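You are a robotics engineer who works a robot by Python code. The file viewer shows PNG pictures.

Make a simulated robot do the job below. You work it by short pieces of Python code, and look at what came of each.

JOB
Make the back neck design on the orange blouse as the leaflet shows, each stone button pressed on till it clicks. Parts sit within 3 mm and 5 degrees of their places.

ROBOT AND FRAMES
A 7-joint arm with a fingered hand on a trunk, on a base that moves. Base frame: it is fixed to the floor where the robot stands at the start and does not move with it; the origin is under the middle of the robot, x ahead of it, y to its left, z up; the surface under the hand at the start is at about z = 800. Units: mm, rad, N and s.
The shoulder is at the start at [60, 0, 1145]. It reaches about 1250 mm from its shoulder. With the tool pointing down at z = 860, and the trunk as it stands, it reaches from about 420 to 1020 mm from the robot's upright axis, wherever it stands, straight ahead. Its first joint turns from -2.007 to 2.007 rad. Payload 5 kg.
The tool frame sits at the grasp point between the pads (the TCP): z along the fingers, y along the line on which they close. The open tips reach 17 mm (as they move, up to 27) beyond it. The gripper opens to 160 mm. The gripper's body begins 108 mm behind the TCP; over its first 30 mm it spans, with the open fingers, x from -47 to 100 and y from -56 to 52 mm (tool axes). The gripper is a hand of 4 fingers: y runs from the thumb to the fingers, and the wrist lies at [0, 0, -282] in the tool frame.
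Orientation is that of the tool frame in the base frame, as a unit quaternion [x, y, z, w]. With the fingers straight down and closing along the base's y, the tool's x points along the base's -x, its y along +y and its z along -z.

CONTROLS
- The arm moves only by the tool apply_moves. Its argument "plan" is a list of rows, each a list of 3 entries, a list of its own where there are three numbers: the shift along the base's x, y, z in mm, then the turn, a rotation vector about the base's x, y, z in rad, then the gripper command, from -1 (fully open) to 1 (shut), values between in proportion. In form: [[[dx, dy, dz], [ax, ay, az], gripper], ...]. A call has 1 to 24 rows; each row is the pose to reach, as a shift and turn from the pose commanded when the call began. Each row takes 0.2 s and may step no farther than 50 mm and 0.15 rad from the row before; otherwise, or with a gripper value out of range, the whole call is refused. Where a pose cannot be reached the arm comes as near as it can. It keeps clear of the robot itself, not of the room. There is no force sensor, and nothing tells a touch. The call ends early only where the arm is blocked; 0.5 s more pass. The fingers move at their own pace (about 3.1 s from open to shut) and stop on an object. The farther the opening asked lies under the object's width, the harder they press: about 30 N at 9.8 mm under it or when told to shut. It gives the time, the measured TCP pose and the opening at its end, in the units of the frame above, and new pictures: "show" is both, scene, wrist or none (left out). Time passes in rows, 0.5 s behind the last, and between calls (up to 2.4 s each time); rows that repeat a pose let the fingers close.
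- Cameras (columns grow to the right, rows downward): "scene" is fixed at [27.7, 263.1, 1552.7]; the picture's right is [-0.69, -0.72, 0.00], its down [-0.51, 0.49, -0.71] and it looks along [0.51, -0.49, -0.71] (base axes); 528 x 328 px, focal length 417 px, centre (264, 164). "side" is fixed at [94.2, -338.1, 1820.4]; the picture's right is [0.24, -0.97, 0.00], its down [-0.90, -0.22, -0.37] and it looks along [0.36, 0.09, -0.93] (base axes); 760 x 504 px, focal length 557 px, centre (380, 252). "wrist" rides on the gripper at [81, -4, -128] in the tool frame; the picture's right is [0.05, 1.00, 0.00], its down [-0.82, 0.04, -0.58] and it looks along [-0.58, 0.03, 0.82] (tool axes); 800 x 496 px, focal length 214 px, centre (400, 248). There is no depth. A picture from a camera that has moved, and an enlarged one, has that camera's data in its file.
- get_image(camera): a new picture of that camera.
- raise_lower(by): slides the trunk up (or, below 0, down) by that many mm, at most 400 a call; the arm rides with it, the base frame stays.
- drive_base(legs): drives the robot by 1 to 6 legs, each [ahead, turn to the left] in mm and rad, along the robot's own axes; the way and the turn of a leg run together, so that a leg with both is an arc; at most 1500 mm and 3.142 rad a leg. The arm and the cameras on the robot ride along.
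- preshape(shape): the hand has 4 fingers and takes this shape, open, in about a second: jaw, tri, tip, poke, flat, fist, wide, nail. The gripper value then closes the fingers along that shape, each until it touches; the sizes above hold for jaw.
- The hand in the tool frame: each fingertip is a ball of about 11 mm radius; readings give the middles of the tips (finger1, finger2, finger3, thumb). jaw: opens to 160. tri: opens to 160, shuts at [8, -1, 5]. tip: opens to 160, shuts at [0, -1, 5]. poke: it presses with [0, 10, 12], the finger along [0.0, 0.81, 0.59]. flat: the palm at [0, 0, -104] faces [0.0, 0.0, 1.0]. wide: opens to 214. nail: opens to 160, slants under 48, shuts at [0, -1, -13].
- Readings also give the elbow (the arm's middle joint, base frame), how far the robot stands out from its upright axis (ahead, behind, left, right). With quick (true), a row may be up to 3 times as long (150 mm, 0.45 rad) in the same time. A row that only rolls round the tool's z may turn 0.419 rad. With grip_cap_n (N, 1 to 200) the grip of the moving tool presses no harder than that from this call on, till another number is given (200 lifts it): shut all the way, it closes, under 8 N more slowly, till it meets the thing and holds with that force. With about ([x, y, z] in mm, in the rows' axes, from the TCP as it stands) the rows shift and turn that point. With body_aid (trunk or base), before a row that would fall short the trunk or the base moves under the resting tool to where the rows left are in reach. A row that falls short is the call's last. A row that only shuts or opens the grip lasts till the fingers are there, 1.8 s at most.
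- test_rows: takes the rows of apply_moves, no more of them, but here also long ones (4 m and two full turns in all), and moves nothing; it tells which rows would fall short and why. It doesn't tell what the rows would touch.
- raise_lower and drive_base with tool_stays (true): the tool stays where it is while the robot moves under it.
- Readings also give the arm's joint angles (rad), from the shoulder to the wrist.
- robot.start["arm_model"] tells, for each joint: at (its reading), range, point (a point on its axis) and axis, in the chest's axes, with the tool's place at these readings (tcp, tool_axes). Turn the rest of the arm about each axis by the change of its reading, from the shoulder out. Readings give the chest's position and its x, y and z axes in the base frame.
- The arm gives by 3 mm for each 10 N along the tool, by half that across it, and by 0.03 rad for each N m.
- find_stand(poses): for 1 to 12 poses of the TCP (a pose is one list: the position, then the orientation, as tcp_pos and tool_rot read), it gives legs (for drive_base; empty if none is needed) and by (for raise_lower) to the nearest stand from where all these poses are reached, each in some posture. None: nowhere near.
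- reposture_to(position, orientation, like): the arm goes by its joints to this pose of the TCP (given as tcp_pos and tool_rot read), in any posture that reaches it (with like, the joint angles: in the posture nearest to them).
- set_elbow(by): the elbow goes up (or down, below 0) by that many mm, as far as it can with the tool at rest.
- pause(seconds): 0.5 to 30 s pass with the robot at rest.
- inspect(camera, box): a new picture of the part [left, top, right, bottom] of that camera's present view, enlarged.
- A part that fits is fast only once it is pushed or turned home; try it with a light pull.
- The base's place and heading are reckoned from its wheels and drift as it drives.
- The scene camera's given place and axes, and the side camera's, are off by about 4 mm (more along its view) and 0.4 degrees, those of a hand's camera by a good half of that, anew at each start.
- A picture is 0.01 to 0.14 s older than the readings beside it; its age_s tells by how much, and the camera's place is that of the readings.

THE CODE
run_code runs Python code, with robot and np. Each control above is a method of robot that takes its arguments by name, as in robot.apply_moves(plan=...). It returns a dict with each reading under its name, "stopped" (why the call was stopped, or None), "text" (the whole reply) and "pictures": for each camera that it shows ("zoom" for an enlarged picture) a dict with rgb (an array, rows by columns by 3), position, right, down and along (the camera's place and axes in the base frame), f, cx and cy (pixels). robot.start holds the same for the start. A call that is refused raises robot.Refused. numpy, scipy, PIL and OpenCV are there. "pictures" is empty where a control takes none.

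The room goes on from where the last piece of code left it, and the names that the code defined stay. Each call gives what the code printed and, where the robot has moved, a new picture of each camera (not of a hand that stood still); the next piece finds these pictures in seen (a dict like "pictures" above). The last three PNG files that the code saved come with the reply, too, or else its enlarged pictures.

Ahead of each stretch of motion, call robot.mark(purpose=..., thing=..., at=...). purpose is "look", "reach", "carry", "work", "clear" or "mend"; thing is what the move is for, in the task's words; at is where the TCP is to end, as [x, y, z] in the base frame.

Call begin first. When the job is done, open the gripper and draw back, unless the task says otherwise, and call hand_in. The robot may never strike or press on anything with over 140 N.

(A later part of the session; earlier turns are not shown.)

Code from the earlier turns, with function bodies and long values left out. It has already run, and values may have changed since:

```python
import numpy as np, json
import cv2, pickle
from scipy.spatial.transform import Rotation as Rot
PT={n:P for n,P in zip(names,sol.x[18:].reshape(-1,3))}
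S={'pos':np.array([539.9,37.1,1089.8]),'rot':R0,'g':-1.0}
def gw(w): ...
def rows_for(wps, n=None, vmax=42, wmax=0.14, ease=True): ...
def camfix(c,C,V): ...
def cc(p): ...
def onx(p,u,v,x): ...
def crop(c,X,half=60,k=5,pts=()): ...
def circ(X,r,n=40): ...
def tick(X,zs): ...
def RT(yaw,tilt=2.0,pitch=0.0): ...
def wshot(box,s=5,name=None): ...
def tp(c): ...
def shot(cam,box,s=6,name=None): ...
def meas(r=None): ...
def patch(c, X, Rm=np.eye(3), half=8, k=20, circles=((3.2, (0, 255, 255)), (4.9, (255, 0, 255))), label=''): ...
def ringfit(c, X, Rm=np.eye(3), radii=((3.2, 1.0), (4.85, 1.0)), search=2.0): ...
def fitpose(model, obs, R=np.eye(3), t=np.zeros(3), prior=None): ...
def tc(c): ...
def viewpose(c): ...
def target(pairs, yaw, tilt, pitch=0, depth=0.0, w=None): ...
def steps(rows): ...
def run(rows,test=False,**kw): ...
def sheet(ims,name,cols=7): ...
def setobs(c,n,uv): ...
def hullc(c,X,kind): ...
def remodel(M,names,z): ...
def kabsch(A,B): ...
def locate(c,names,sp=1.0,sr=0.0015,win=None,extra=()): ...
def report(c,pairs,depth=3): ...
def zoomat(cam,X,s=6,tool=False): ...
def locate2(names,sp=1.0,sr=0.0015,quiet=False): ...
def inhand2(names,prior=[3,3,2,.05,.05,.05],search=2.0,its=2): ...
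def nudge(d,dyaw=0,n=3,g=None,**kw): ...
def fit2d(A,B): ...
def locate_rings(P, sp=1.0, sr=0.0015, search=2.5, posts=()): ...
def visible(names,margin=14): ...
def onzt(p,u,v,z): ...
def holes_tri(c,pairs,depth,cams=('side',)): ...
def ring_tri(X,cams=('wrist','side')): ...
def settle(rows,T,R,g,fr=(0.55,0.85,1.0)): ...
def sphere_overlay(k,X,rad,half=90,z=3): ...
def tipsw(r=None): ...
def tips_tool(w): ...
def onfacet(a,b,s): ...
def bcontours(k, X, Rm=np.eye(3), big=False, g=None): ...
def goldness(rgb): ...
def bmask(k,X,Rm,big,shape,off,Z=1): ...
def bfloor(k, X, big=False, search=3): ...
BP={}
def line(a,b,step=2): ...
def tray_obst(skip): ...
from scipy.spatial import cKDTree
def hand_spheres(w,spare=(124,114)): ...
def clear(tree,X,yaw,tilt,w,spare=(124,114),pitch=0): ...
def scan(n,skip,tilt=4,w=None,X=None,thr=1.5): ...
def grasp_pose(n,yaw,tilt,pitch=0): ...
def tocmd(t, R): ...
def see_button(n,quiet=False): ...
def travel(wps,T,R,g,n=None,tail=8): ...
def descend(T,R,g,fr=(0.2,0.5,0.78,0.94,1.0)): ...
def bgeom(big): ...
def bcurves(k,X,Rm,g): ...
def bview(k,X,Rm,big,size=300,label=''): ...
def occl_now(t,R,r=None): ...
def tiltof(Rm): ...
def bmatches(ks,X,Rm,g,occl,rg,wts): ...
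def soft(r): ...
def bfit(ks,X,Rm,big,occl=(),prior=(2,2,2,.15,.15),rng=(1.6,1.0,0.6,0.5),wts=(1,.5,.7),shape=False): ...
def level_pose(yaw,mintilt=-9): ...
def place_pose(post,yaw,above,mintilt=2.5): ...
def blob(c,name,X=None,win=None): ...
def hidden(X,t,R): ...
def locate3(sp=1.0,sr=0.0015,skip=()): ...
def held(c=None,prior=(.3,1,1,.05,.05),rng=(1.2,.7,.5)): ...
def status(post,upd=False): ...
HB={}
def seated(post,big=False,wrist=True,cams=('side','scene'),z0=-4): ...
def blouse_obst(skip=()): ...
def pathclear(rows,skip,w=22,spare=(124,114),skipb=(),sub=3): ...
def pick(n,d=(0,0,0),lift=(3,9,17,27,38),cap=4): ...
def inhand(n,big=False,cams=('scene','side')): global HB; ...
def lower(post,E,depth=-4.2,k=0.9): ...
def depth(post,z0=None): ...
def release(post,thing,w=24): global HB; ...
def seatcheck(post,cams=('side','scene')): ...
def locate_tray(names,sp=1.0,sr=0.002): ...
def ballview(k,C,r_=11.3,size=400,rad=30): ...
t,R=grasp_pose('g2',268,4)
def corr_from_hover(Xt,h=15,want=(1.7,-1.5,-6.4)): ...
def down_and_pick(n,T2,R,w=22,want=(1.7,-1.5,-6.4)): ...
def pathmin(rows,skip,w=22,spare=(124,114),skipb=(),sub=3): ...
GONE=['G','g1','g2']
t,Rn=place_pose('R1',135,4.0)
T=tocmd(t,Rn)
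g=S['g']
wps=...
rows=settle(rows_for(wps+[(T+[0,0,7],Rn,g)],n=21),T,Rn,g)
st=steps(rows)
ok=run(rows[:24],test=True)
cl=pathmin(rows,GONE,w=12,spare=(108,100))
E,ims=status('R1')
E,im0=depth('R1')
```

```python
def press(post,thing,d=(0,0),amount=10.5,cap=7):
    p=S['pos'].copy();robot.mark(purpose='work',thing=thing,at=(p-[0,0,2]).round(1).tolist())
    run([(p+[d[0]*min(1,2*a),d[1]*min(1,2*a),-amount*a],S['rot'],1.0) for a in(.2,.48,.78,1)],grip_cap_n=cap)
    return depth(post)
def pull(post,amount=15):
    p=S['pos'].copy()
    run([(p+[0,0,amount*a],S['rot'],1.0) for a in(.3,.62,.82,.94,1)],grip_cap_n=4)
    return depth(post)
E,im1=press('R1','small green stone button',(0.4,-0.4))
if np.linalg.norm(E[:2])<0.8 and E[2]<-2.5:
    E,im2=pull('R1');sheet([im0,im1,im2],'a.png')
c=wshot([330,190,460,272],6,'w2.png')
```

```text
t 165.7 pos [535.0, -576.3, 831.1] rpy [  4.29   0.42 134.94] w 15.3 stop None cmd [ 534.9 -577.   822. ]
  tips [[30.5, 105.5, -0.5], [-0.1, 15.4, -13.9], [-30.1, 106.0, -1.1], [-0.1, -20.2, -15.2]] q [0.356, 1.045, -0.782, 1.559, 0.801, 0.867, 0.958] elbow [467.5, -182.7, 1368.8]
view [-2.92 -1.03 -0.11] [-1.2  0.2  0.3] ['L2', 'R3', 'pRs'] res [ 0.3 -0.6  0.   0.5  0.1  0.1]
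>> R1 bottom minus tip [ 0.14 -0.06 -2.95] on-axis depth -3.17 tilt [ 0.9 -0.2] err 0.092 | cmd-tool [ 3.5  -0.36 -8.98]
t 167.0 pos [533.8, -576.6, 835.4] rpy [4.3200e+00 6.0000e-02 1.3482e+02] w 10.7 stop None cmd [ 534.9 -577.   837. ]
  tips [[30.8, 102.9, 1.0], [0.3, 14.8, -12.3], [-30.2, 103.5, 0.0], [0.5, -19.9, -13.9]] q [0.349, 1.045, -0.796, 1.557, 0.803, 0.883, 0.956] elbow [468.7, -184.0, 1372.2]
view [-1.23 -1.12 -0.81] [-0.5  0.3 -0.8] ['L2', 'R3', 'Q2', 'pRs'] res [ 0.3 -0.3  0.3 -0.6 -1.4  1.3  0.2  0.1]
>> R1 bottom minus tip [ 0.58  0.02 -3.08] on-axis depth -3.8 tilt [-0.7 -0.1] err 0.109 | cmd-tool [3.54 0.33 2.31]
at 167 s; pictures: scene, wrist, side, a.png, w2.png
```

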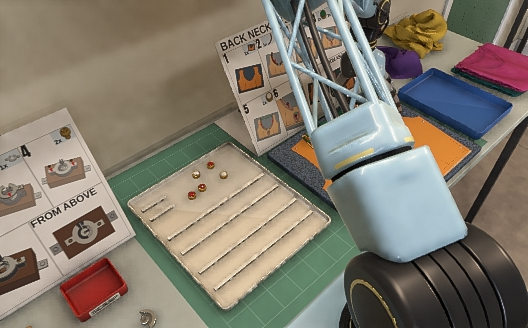

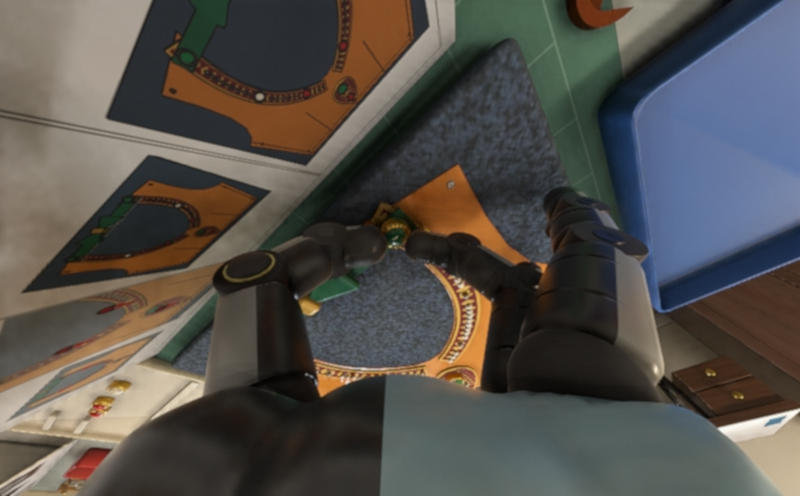

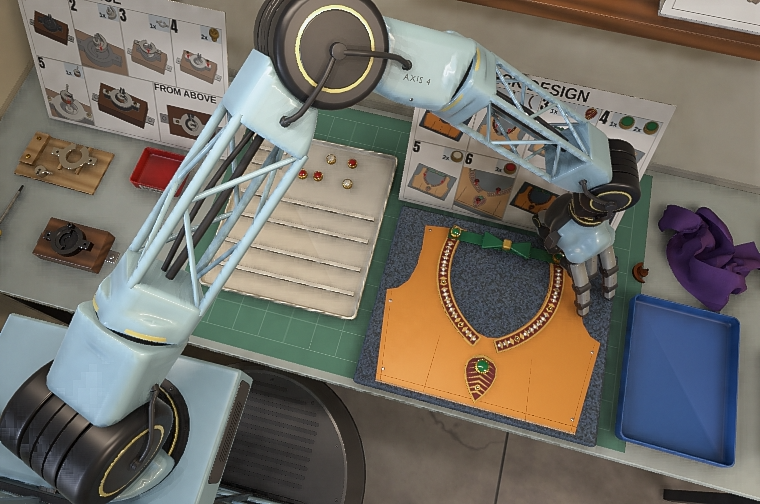

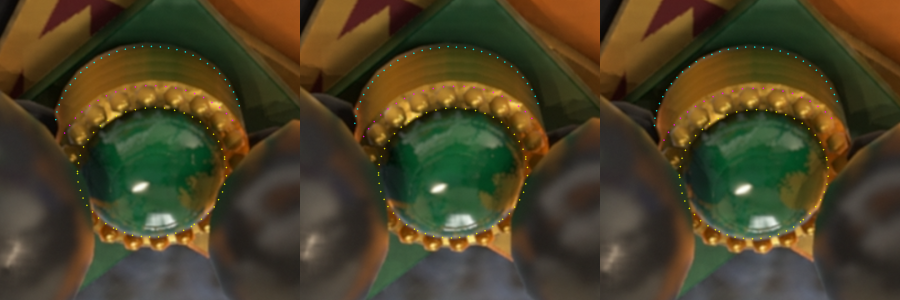

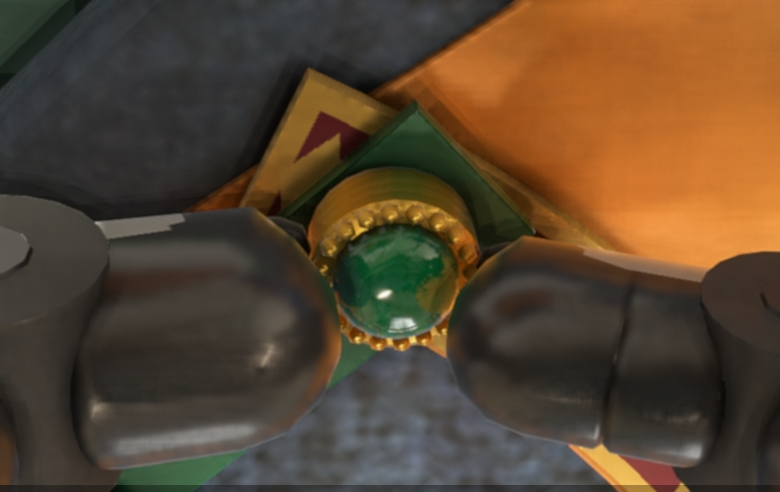

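```python
release('R1','small green stone button')
for n in('w1','w2'):
    scan(n,GONE)
scan('w1',GONE+['w2'])
for n in('r1','r2','r3'): scan(n,GONE+['w1','w2'])
```

```text
t 168.6 pos [532.3, -577.1, 839.6] rpy [4.3200e+00 6.0000e-02 1.3467e+02] w 23.5 stop None cmd [ 534.9 -577.   840. ]
  tips [[30.9, 125.2, -14.2], [-0.4, 21.2, -11.8], [-29.8, 123.9, -14.4], [0.4, -24.8, -13.5]] q [0.349, 1.038, -0.798, 1.56, 0.799, 0.885, 0.956] elbow [467.8, -182.9, 1374.4]
view [-0.93 -0.03  0.12] [-0.1 -0.4 -1. ] ['L2', 'R2', 'R3', 'Q2', 'pRs'] res [-0.5 -0.  -0.1 -0.3 -0.4  0.1  0.4 -0.2  0.4  0.3]
w1 [(155, 1.6), (160, 1.9), (165, 1.6), (170, 1.8), (175, 2.4), (190, 1.7), (195, 1.6), (200, 2.1), (305, 2.0), (320, 1.7)]
w2 [(0, 11.6), (5, 9.6), (10, 3.2), (30, 7.4), (35, 9.9), (40, 2.1), (220, 4.0), (225, 6.4), (250, 4.9), (255, 5.3), (260, 4.6), (265, 4.2), (270, 4.1), (275, 4.3), (280, 4.7), (285, 5.4), (290, 3.9), (310, 2.6), (315, 8.3), (320, 3.0), (340, 4.1), (345, 4.6), (350, 6.2), (355, 10.4)]
w1 [(155, 1.6), (160, 1.9), (165, 1.6), (170, 1.8), (175, 2.4), (190, 1.7), (195, 1.6), (200, 2.1), (305, 2.0), (310, 3.0), (315, 4.2), (320, 4.4)]
r1 [(140, 1.8), (145, 1.6), (230, 1.6), (250, 4.7), (255, 5.1), (260, 4.5), (265, 4.1), (270, 4.0), (275, 4.1), (280, 4.6), (285, 5.3), (290, 3.8), (310, 2.7), (315, 3.9), (320, 2.1)]
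r2 [(140, 2.1), (245, 2.0), (250, 7.7), (255, 7.6), (260, 6.9), (265, 6.5), (270, 6.4), (275, 6.6), (280, 7.1), (285, 7.8), (290, 6.6), (315, 6.1), (320, 4.4)]
r3 [(5, 2.2), (20, 1.9), (190, 4.7), (195, 10.0), (200, 11.9), (205, 9.7), (210, 7.8), (215, 6.0), (220, 4.6), (225, 3.2), (230, 2.1), (310, 2.3), (315, 3.4), (320, 4.8), (335, 1.7), (340, 11.2), (345, 12.0), (350, 4.1)]
at 169 s; pictures: scene, wrist, side, 1246_zoom.png, 1248_zoom.png, 1250_zoom.png
```

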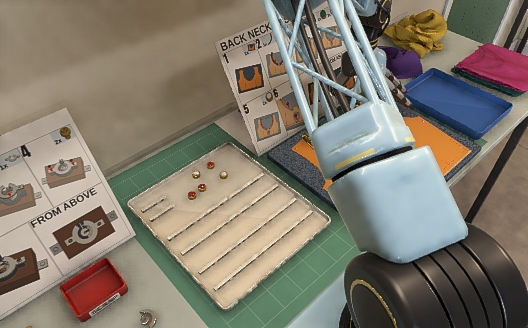

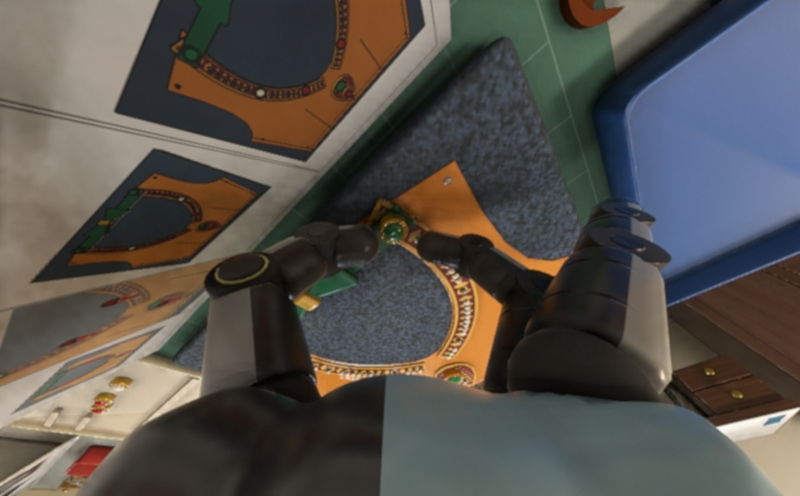

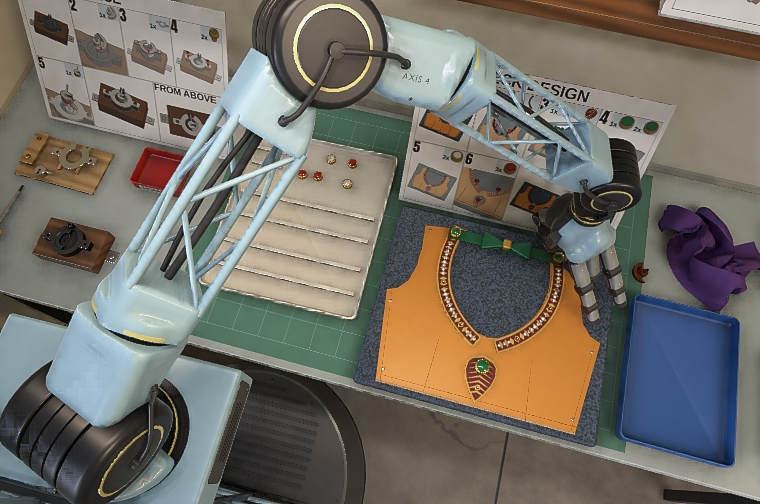

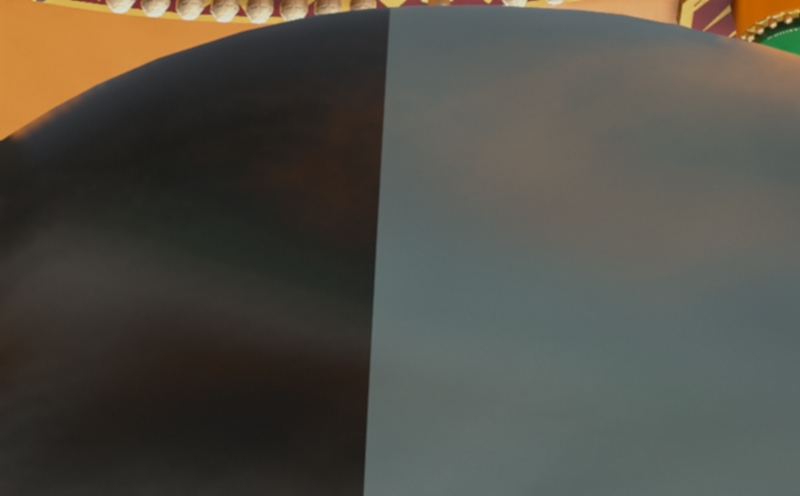

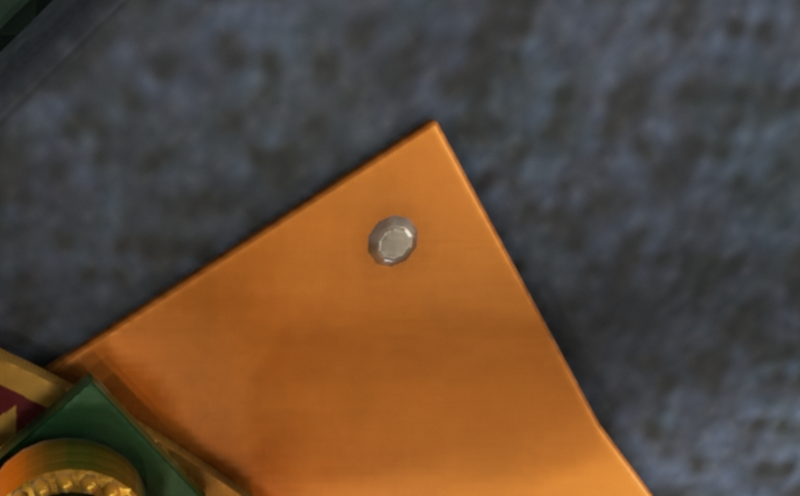

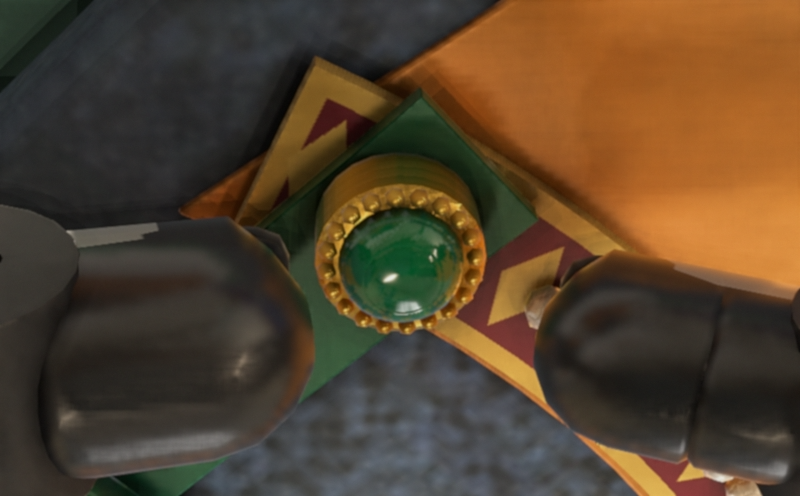

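```python
tree=cKDTree(tray_obst(GONE+['w2']))
for y in(225,250,255,260): print(y,clear(tree,np.r_[BP['w2'][:2],812.6],y,4,22))
g=gw(22);t,R=grasp_pose('w2',255,4);T=tocmd(t,R)+[0.2,-0.5,-0.4];p=S['pos']
wps=[(p+[-6,8,26],RT(138,4),g),(np.array([478,-410,888.]),RT(180,4),g),(np.array([468,-225,884.]),RT(235,4),g),(np.array([530,-150,868.]),RT(255,4),g),(T+[-8,0,40],R,g)]
rows=settle(rows_for(wps+[(T+[0,0,23],R,g)],n=21),T+[0,0,15],R,g);st=steps(rows);print(len(rows),st);ok=run(rows,test=True);cl=pathmin(rows,GONE+['w2'],spare=(125,125),skipb=['R1'])
if ok and st[1]<0.149 and st[0]<49.5 and min(cl)>12:
    robot.mark(purpose='reach',thing='white stone button',at=T.round(1).tolist())
    r=run(rows)
    z,X,Xt,im=see_button('w2');print(corr_from_hover(Xt))
    sheet([im]+seatcheck('R1',cams=('side',)),'a.png')
```

```text
225 {'thumb': 15.2, 'finger': 17.6, 'spare': 6.4, 'palm': 71.2, 'cam': 103.1}
250 {'thumb': 6.2, 'finger': 7.7, 'spare': 4.9, 'palm': 65.0, 'cam': 103.5}
255 {'thumb': 5.3, 'finger': 6.3, 'spare': 9.5, 'palm': 64.9, 'cam': 102.7}
260 {'thumb': 4.6, 'finger': 5.3, 'spare': 12.7, 'palm': 65.2, 'cam': 102.2}
24 (np.float64(41.9648906160237), 0.1273653776580648)
every row is in reach
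fingertips at the last pose, as now bent (base frame): [[736.0, -147.0, 845.0], [630.0, -149.0, 834.0], [720.0, -205.0, 844.0], [584.0, -137.0, 833.0]]
0:t17 1:t30 2:t37 3:t39 4:t44 5:t53 6:t58 7:t56 8:t58 9:s59 10:f62 11:s61 12:s59 13:s56 14:s50 15:s41 16:s28 17:s25 18:s38 19:t36 20:t24 21:t20 22:t18 23:t17
t 173.6 pos [609.3, -143.9, 821.7] rpy [ 4.080e+00  5.000e-02 -1.052e+02] w 22.2 stop None cmd [ 610.  -144.7  821.1]
  tips [[30.9, 125.2, -14.2], [-0.2, 21.3, -11.4], [-29.8, 123.9, -14.4], [-0.7, -24.2, -15.1]] q [0.08, 0.667, -0.211, 2.11, 0.41, 0.33, -0.365] elbow [396.8, -38.8, 1512.5]
button cup edge centre in tool [ 1.49 -2.06  8.01] tool [ 608.44 -146.23  820.68] cmd [ 609.98 -144.66  821.06] seen-known [-0.1  -0.27  0.  ]
[ 0.37194552 -0.32145179  0.58912557]
R1 all [-0.1   0.07 -3.55] [1.6 1. ] 0.083
R1 fixed [-0.    0.17 -3.59] [ 0.3 -0.1] 0.067
at 174 s; pictures: scene, wrist, side, a.png
```

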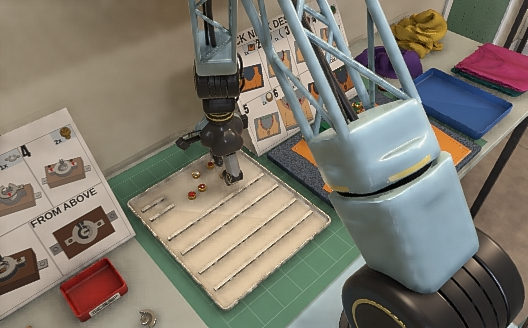

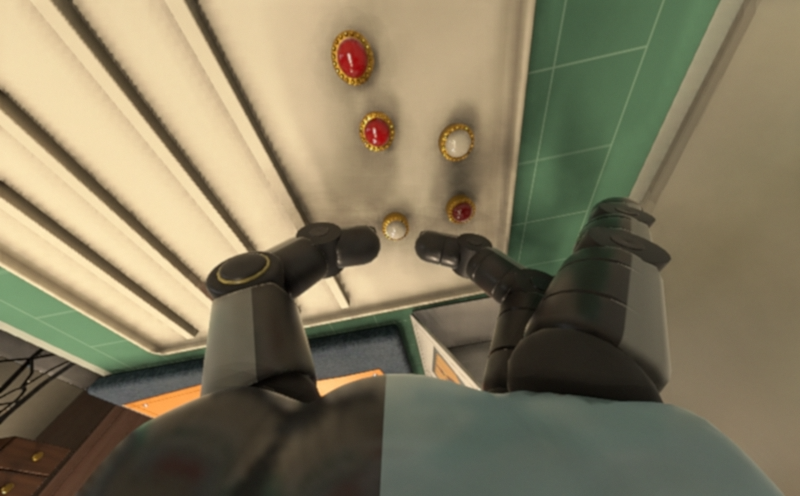

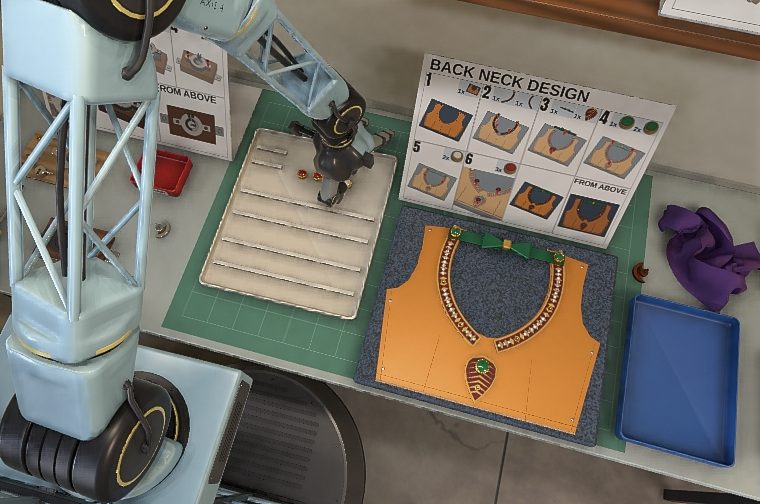

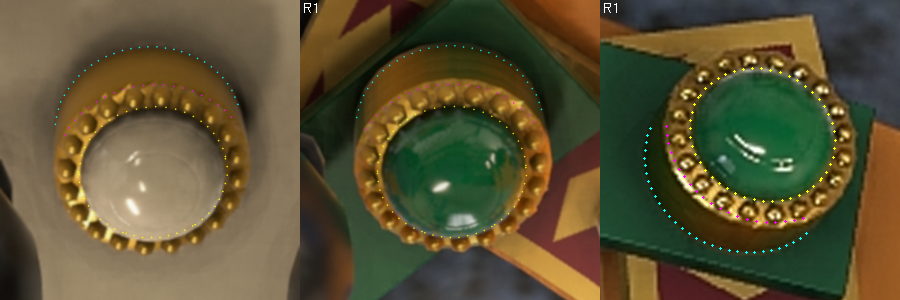

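```python
ims=[]
for post in('L1','R1'):
    ims+=seatcheck(post)
sheet(ims,'a.png',cols=3)
```

```text
L1 all [-0.2   0.19 -3.74] [2.1 0.2] 0.082
L1 fixed [-0.45  0.28 -3.24] [ 2.4 -0.5] 0.049
R1 all [ 0.16 -0.01 -3.93] [-0.8  2.4] 0.078
R1 fixed [ 0.41 -0.09 -4.29] [-1.4  0.9] 0.062
at 174 s; pictures: a.png
```

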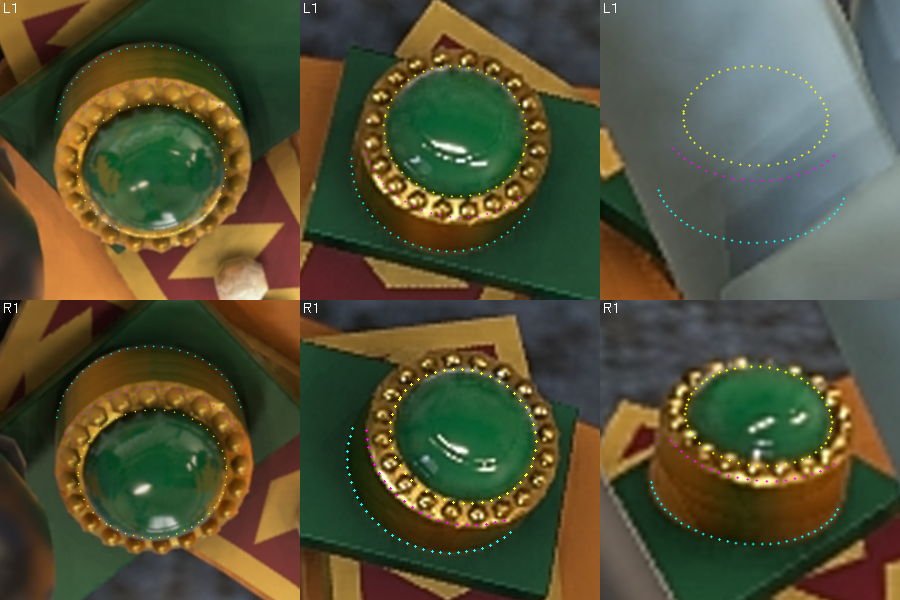

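```python
r=down_and_pick('w2',T+[0.2,-0.2,0.2],R)
```

```text
t 175.0 pos [609.3, -142.9, 805.2] rpy [ 4.080e+00  5.000e-02 -1.052e+02] w 22.2 stop None cmd [ 610.2 -144.9  806.3]
  tips [[30.9, 125.2, -14.2], [-0.2, 21.3, -11.4], [-29.8, 123.9, -14.4], [-0.7, -24.2, -15.1]] q [0.098, 0.693, -0.19, 2.108, 0.419, 0.302, -0.375] elbow [406.8, -42.4, 1502.5]
button cup edge centre in tool [ 2.13 -0.89 -7.12] tool [ 607.88 -146.69  805.5 ] cmd [ 610.18 -144.86  806.26] seen-known [-0.41 -0.17  0.  ]
left over [0.65 0.27 0.76]
t 177.4 pos [608.7, -143.5, 844.4] rpy [ 4.240e+00  8.000e-02 -1.052e+02] w 11.3 stop None cmd [ 610.7 -144.6  844.9]
  tips [[30.1, 105.4, -0.2], [-0.2, 14.6, -11.6], [-30.0, 110.4, -3.1], [-0.5, -20.2, -14.0]] q [0.058, 0.623, -0.236, 2.115, 0.389, 0.37, -0.342] elbow [382.6, -28.2, 1527.8]
in hand [ 1.84 -2.21  0.33] world tilt [0.4 2.7] err 0.045
at 177 s; pictures: scene, wrist, side, w2.png, a.png
```

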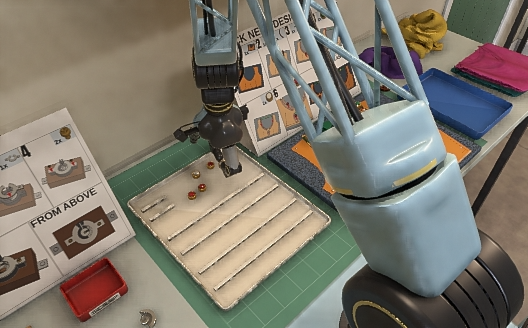

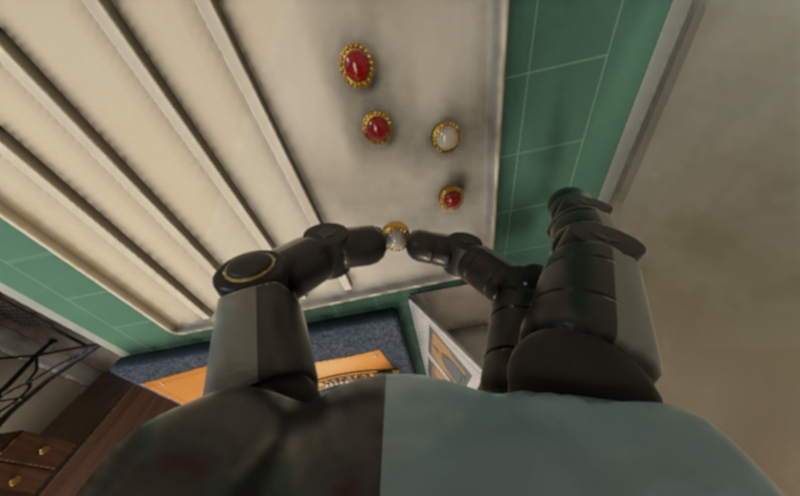

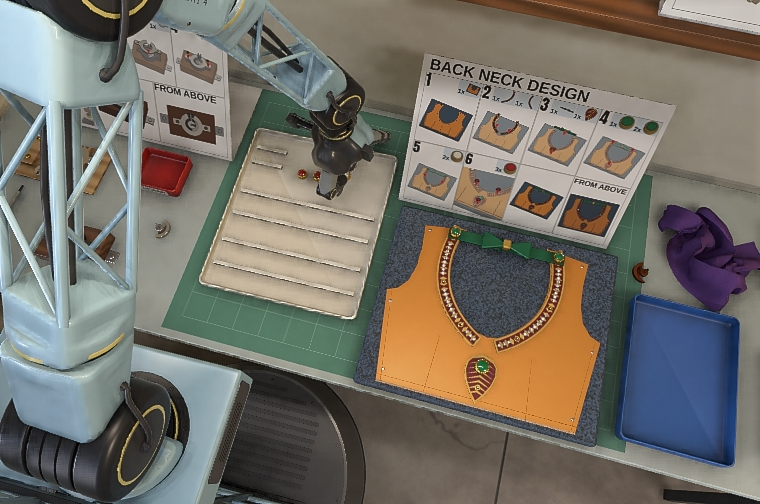

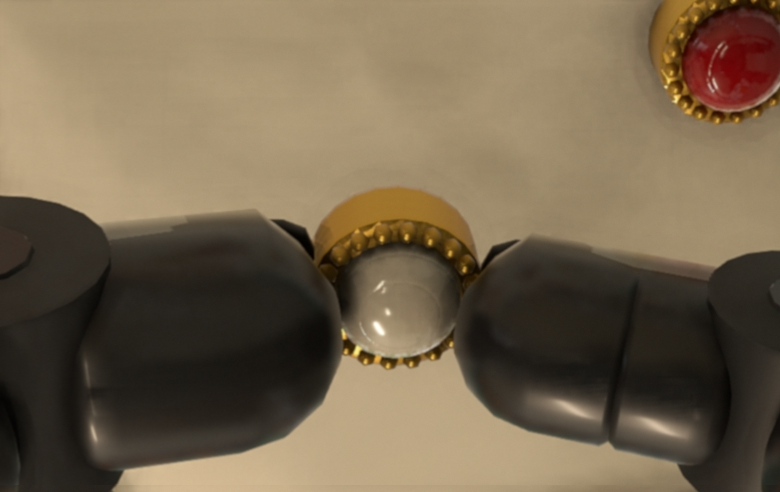

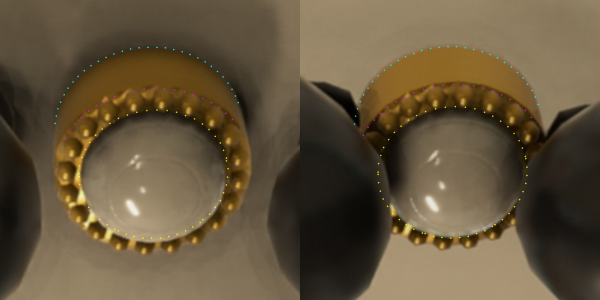

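```python
GONE+=['w2']
HB['X']=np.array([1.4,-2.2,1.1]);HB['R']=RT(0,4.2,0.4).as_matrix().T
def carry(post,yaw,mid,thing,n=18,above=4.0,off=(0.4,0.3,0.2)):
    global E
    t,Rn=place_pose(post,yaw,above);T=tocmd(t,Rn)+off;g=S['g']
    d=np.array(mid[-1][0],float)-T;d[2]=0;d*=12/np.linalg.norm(d)
    wps=[(np.array(p,float),RT(y,4),g) for p,y in mid]+[(T+d+[0,0,25],Rot.from_euler('z',np.clip(mid[-1][1]-yaw,-2,2),degrees=True)*Rn,g)]
    rows=settle(rows_for(wps+[(T+[0,0,7],Rn,g)],n=n),T,Rn,g);st=steps(rows);print(len(rows),st);ok=run(rows[:24],test=True);cl=pathmin(rows,GONE,w=12,spare=(108,100))
    if ok and st[1]<0.149 and st[0]<49.5 and min(cl[:-4])>14 and min(cl)>6:
        robot.mark(purpose='carry',thing=thing,at=(T-[0,0,8]).round(1).tolist())
        r=run(rows)
        E,ims=status(post);sheet(ims,'a.png',cols=6);c=wshot([330,190,460,272],6,'w2.png');return r
    print('NOT RUN')
r=carry('L2',190,[((535,-160,870),250),((470,-250,878),220)],'white stone button',n=14)
for n in('w1','r3','r2','r1'):
    X,im=bfloor(cc(zoomat('scene',BP[n]+[0,0,4])),BP[n]);print(n,(X-BP[n]).round(2))
```

```text
tilt,pitch 4.2 0.4 tool [ 438.5 -377.7  837.1]
17 (np.float64(32.31805946258796), 0.10568370461576607)
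every row is in reach
fingertips at the last pose, as now bent (base frame): [[489.0, -474.0, 846.0], [444.0, -390.0, 851.0], [431.0, -489.0, 848.0], [437.0, -355.0, 850.0]]
0:s26 1:s33 2:s21 3:s19 4:s30 5:s32 6:s38 7:s46 8:s41 9:s30 10:s29 11:s28 12:s26 13:s16 14:s12 15:s10 16:s9
t 181.2 pos [440.9, -375.3, 837.4] rpy [   4.5     0.18 -169.88] w 10.8 stop None cmd [ 442.  -376.5  837.5]
  tips [[30.1, 105.4, -0.2], [0.3, 15.4, -10.1], [-29.2, 105.8, -0.9], [-0.5, -20.2, -14.0]] q [0.335, 0.656, -0.496, 2.189, 0.724, 0.38, -0.014] elbow [370.2, -130.4, 1515.0]
view [-0.26  0.86  0.43] [-0.4  0.7  1.7] ['L3', 'Q2', 'pLs', 'pRs'] res [ 0.9 -0.8 -0.5  0.8 -0.3  0.2  0.1 -0.1]
in hand [ 1.2  -1.92  1.54] moved [-0.2   0.28  0.44] axis [ 0.072  0.064 -0.995] err 0.069
>> bottom centre minus L2 tip [ 1.52 -0.47  4.03] tilt [3.7 1.5] | cmd-tool [1.87 1.36 0.03]
w1 [ 0.22 -0.03  0.  ]
r3 [-0.09 -0.18  0.  ]
r2 [ 0.1  -0.02  0.  ]
r1 [-0.02 -0.01  0.  ]
at 181 s; pictures: scene, wrist, side, a.png, w2.png
```

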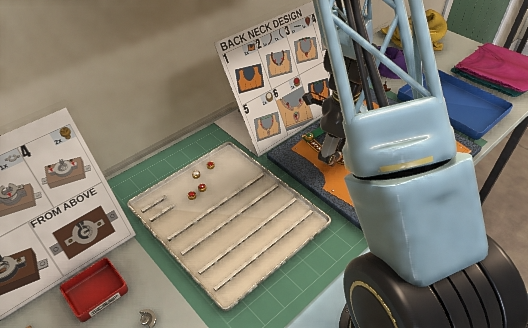

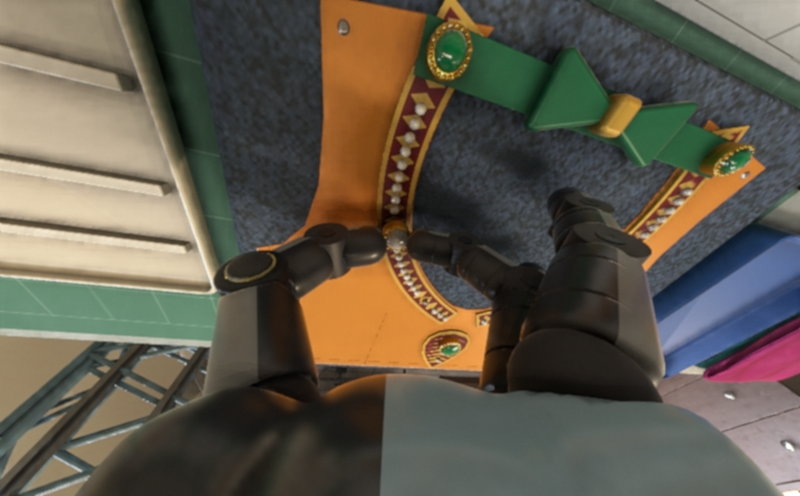

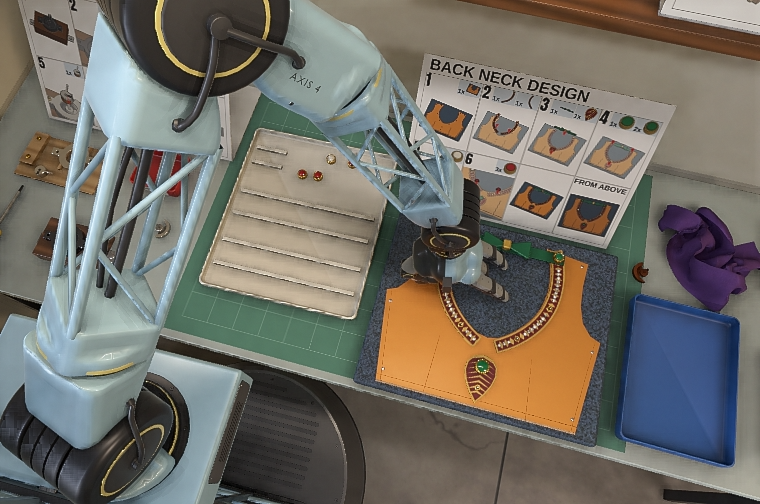

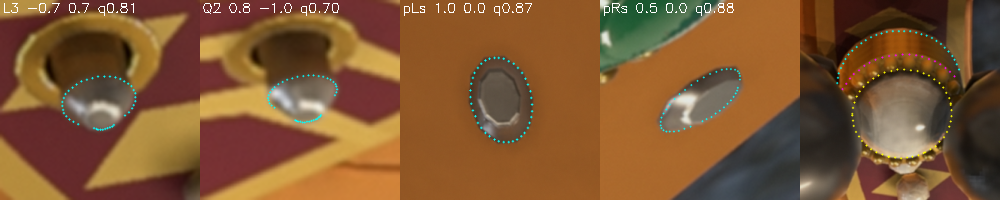

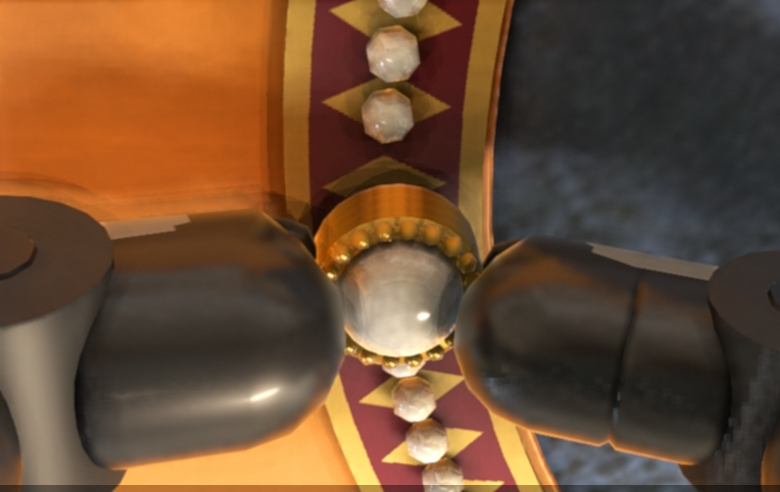

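```python
kk=cc(zoomat('scene',PT['L2']+[0,0,6]));ims0=[bview(kk,PT['L2']+E,np.eye(3),False,300)]
r=lower('L2',np.array([1.25,-0.3,4.0]),depth=-4.0)
E,im0=depth('L2');kk=cc(zoomat('scene',PT['L2']+[0,0,2]));sheet(ims0+[bview(kk,PT['L2']+E,np.eye(3),False,300),im0],'a.png');c=wshot([330,190,460,272],6,'w2.png')
```

```text
t 182.6 pos [440.7, -375.6, 831.1] rpy [   4.19    0.55 -169.99] w 11.5 stop None cmd [ 440.9 -376.2  829.5]
  tips [[30.1, 105.4, -0.2], [-0.4, 16.5, -11.8], [-29.2, 105.8, -0.9], [-0.5, -18.3, -14.1]] q [0.363, 0.663, -0.468, 2.192, 0.742, 0.365, -0.037] elbow [372.4, -137.0, 1512.5]
view [-1.38  0.03 -0.42] [ 0.4  0.5 -0.4] ['L3', 'Q2', 'pLs', 'pRs'] res [ 1.2 -0.4 -0.5  0.3 -0.2  0.  -0.1  0.1]
>> L2 bottom minus tip [ 0.09  0.21 -3.66] on-axis depth -3.89 tilt [ 1.8 -0. ] err 0.097 | cmd-tool [ 2.42  0.8  -0.79]
at 183 s; pictures: scene, wrist, side, a.png, w2.png
```

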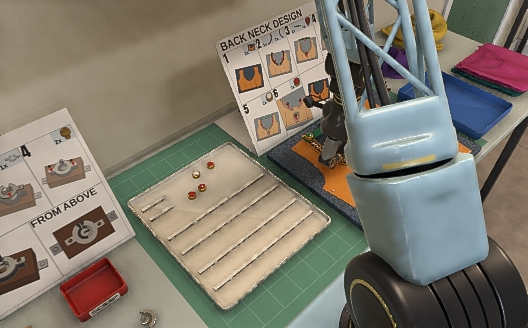

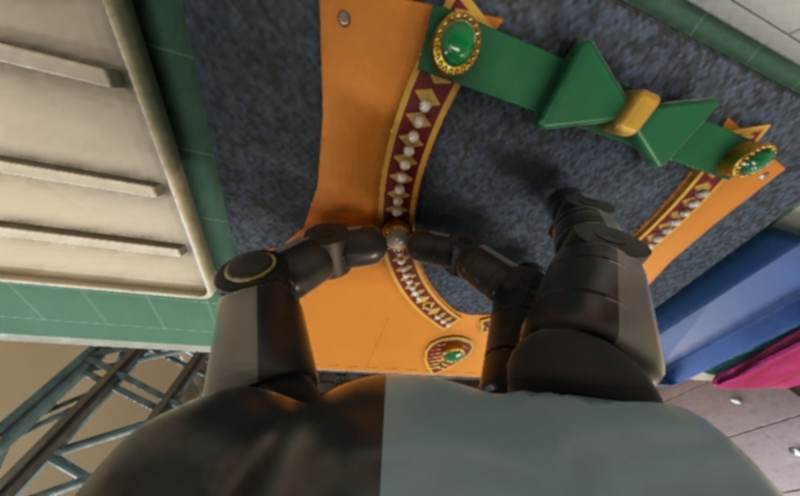

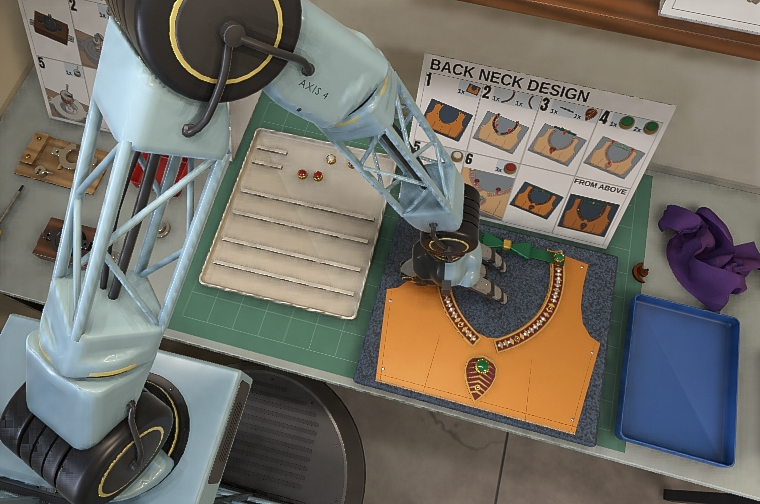

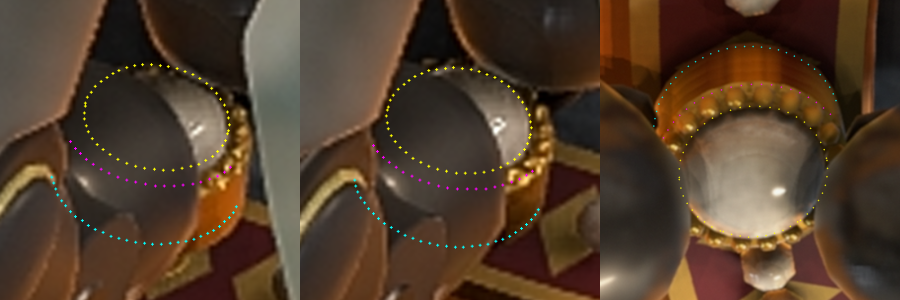

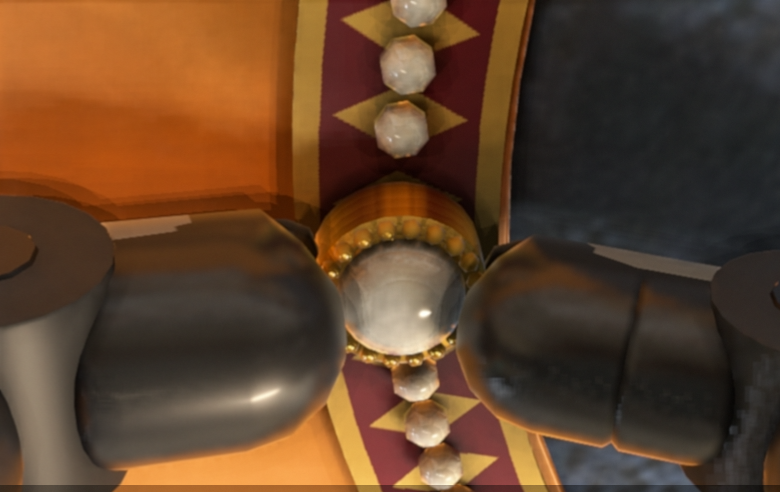

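```python
E,im1=press('L2','white stone button',(-0.2,-0.2),amount=10)
if np.linalg.norm(E[:2])<0.9 and E[2]<-2.5:
    E,im2=pull('L2',14.5);sheet([im0,im1,im2],'a.png')
c=wshot([330,190,460,272],6,'w2.png')
```

```text
t 183.7 pos [440.1, -375.8, 827.3] rpy [   4.43    0.64 -169.87] w 15.7 stop None cmd [ 440.7 -376.4  819.5]
  tips [[30.5, 103.1, 0.5], [-0.1, 15.4, -13.9], [-30.3, 102.9, 1.1], [0.5, -19.6, -15.5]] q [0.372, 0.667, -0.457, 2.19, 0.747, 0.356, -0.042] elbow [369.2, -141.2, 1510.8]
view [-1.71  0.9   0.11] [-0.5  0.4 -0.2] ['L3', 'Q2', 'pLs', 'pRs'] res [ 0.9 -0.8 -0.7  0.7 -0.2  0.1  0.   0.1]
>> L2 bottom minus tip [ 0.14  0.07 -3.59] on-axis depth -3.84 tilt [1.5 0.4] err 0.098 | cmd-tool [ 2.17  0.87 -7.94]
t 185.1 pos [440.6, -376.0, 836.6] rpy [   4.32    0.65 -169.87] w 11.2 stop None cmd [ 440.7 -376.4  834. ]
  tips [[30.1, 104.6, 0.0], [-0.4, 14.9, -11.7], [-30.7, 103.7, -0.2], [0.0, -19.4, -13.3]] q [0.354, 0.653, -0.478, 2.194, 0.731, 0.374, -0.026] elbow [364.3, -131.9, 1517.4]
view [0.21 2.38 0.49] [-0.3 -0.5  1.6] ['L3', 'Q2', 'pLs', 'pRs'] res [ 1.4 -0.2 -0.7  0.  -0.4  0.1  0.1 -0. ]
>> L2 bottom minus tip [-0.4   0.8   0.11] on-axis depth 0.33 tilt [2.2 0.2] err 0.08 | cmd-tool [ 2.72  0.27 -1.98]
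at 185 s; pictures: scene, wrist, side, a.png, w2.png
```

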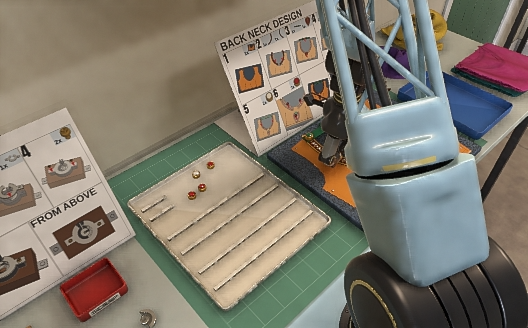

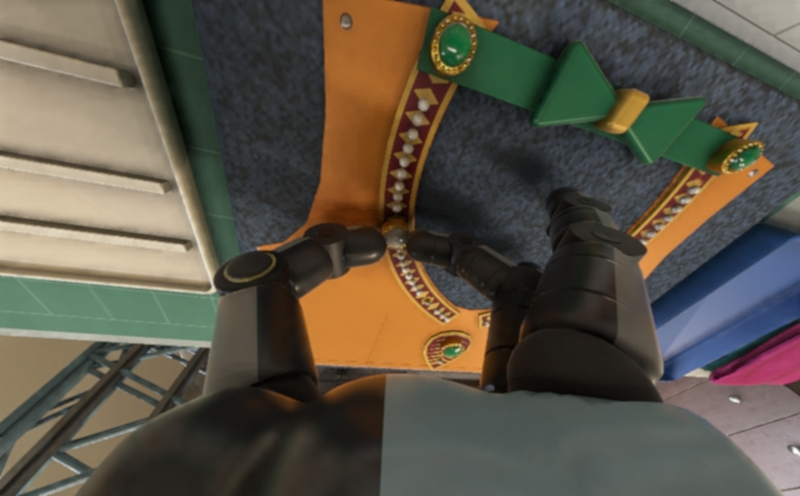

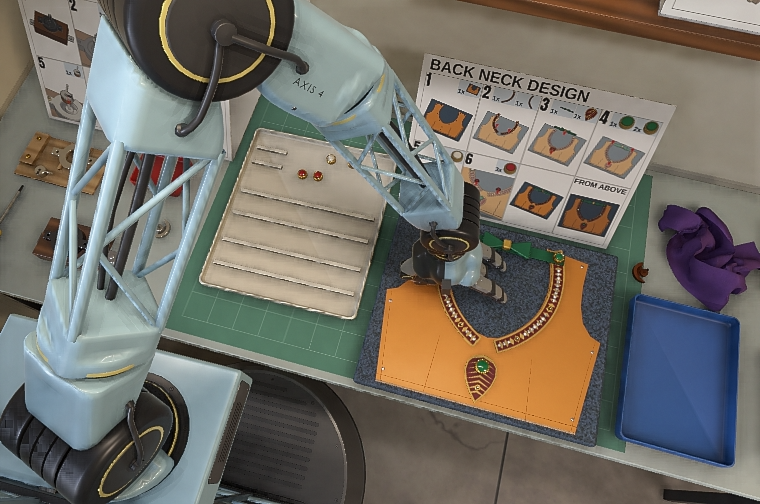

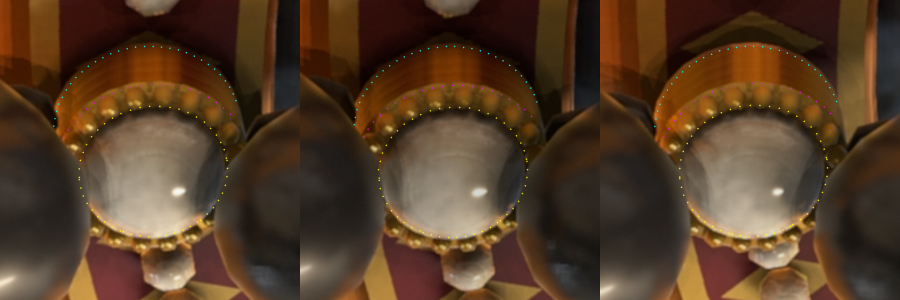

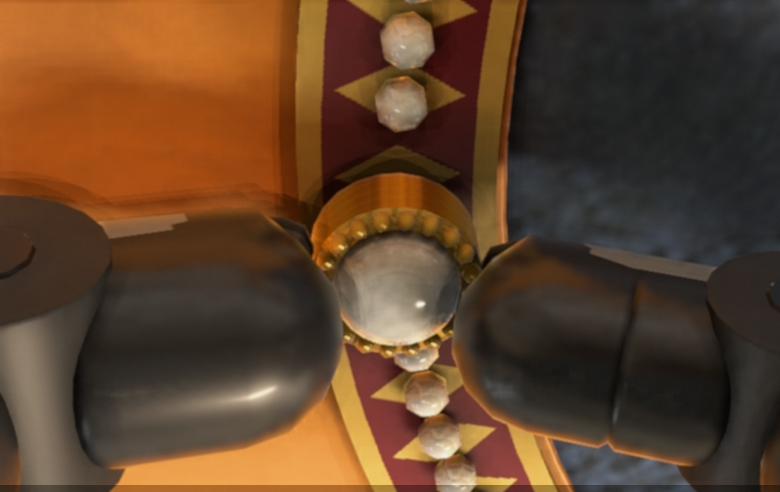

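```python
X_,Rm_,im=held(prior=(1,1,2,.05,.05),rng=(2,1.2,.7,.5))
p=S['pos'].copy();robot.mark(purpose='mend',thing='white stone button',at=(p-[0,0,5]).round(1).tolist())
r=run([(p+[0.1*a,-0.15*a,-4.6*b],S['rot'],1.0) for a,b in((1,.1),(1,.35),(1,.7),(1,1))])
E,im0=depth('L2');sheet([im,im0],'a.png');c=wshot([330,190,460,272],6,'w2.png')
```

```text
in hand [ 2.48 -2.15  1.87] moved [1.08 0.05 0.77] axis [ 0.057  0.052 -0.997] err 0.051
t 186.1 pos [439.5, -376.0, 831.7] rpy [   4.2     0.66 -169.87] w 11.7 stop None cmd [ 440.8 -376.6  829.4]
  tips [[30.1, 104.6, 0.0], [-0.4, 14.9, -11.7], [-30.7, 103.7, -0.2], [0.0, -19.4, -13.3]] q [0.363, 0.66, -0.468, 2.192, 0.737, 0.367, -0.033] elbow [369.5, -138.4, 1515.6]
view [0.14 0.48 0.45] [-0.3 -0.3  0. ] ['L3', 'Q2', 'pLs', 'pRs'] res [ 1.2 -0.3 -0.5  0.1 -0.2  0.   0.   0.2]
>> L2 bottom minus tip [ 0.02  0.27 -3.85] on-axis depth -4.01 tilt [ 1.8 -0. ] err 0.09 | cmd-tool [ 2.68  0.79 -1.84]
at 186 s; pictures: scene, wrist, side, a.png, w2.png
```

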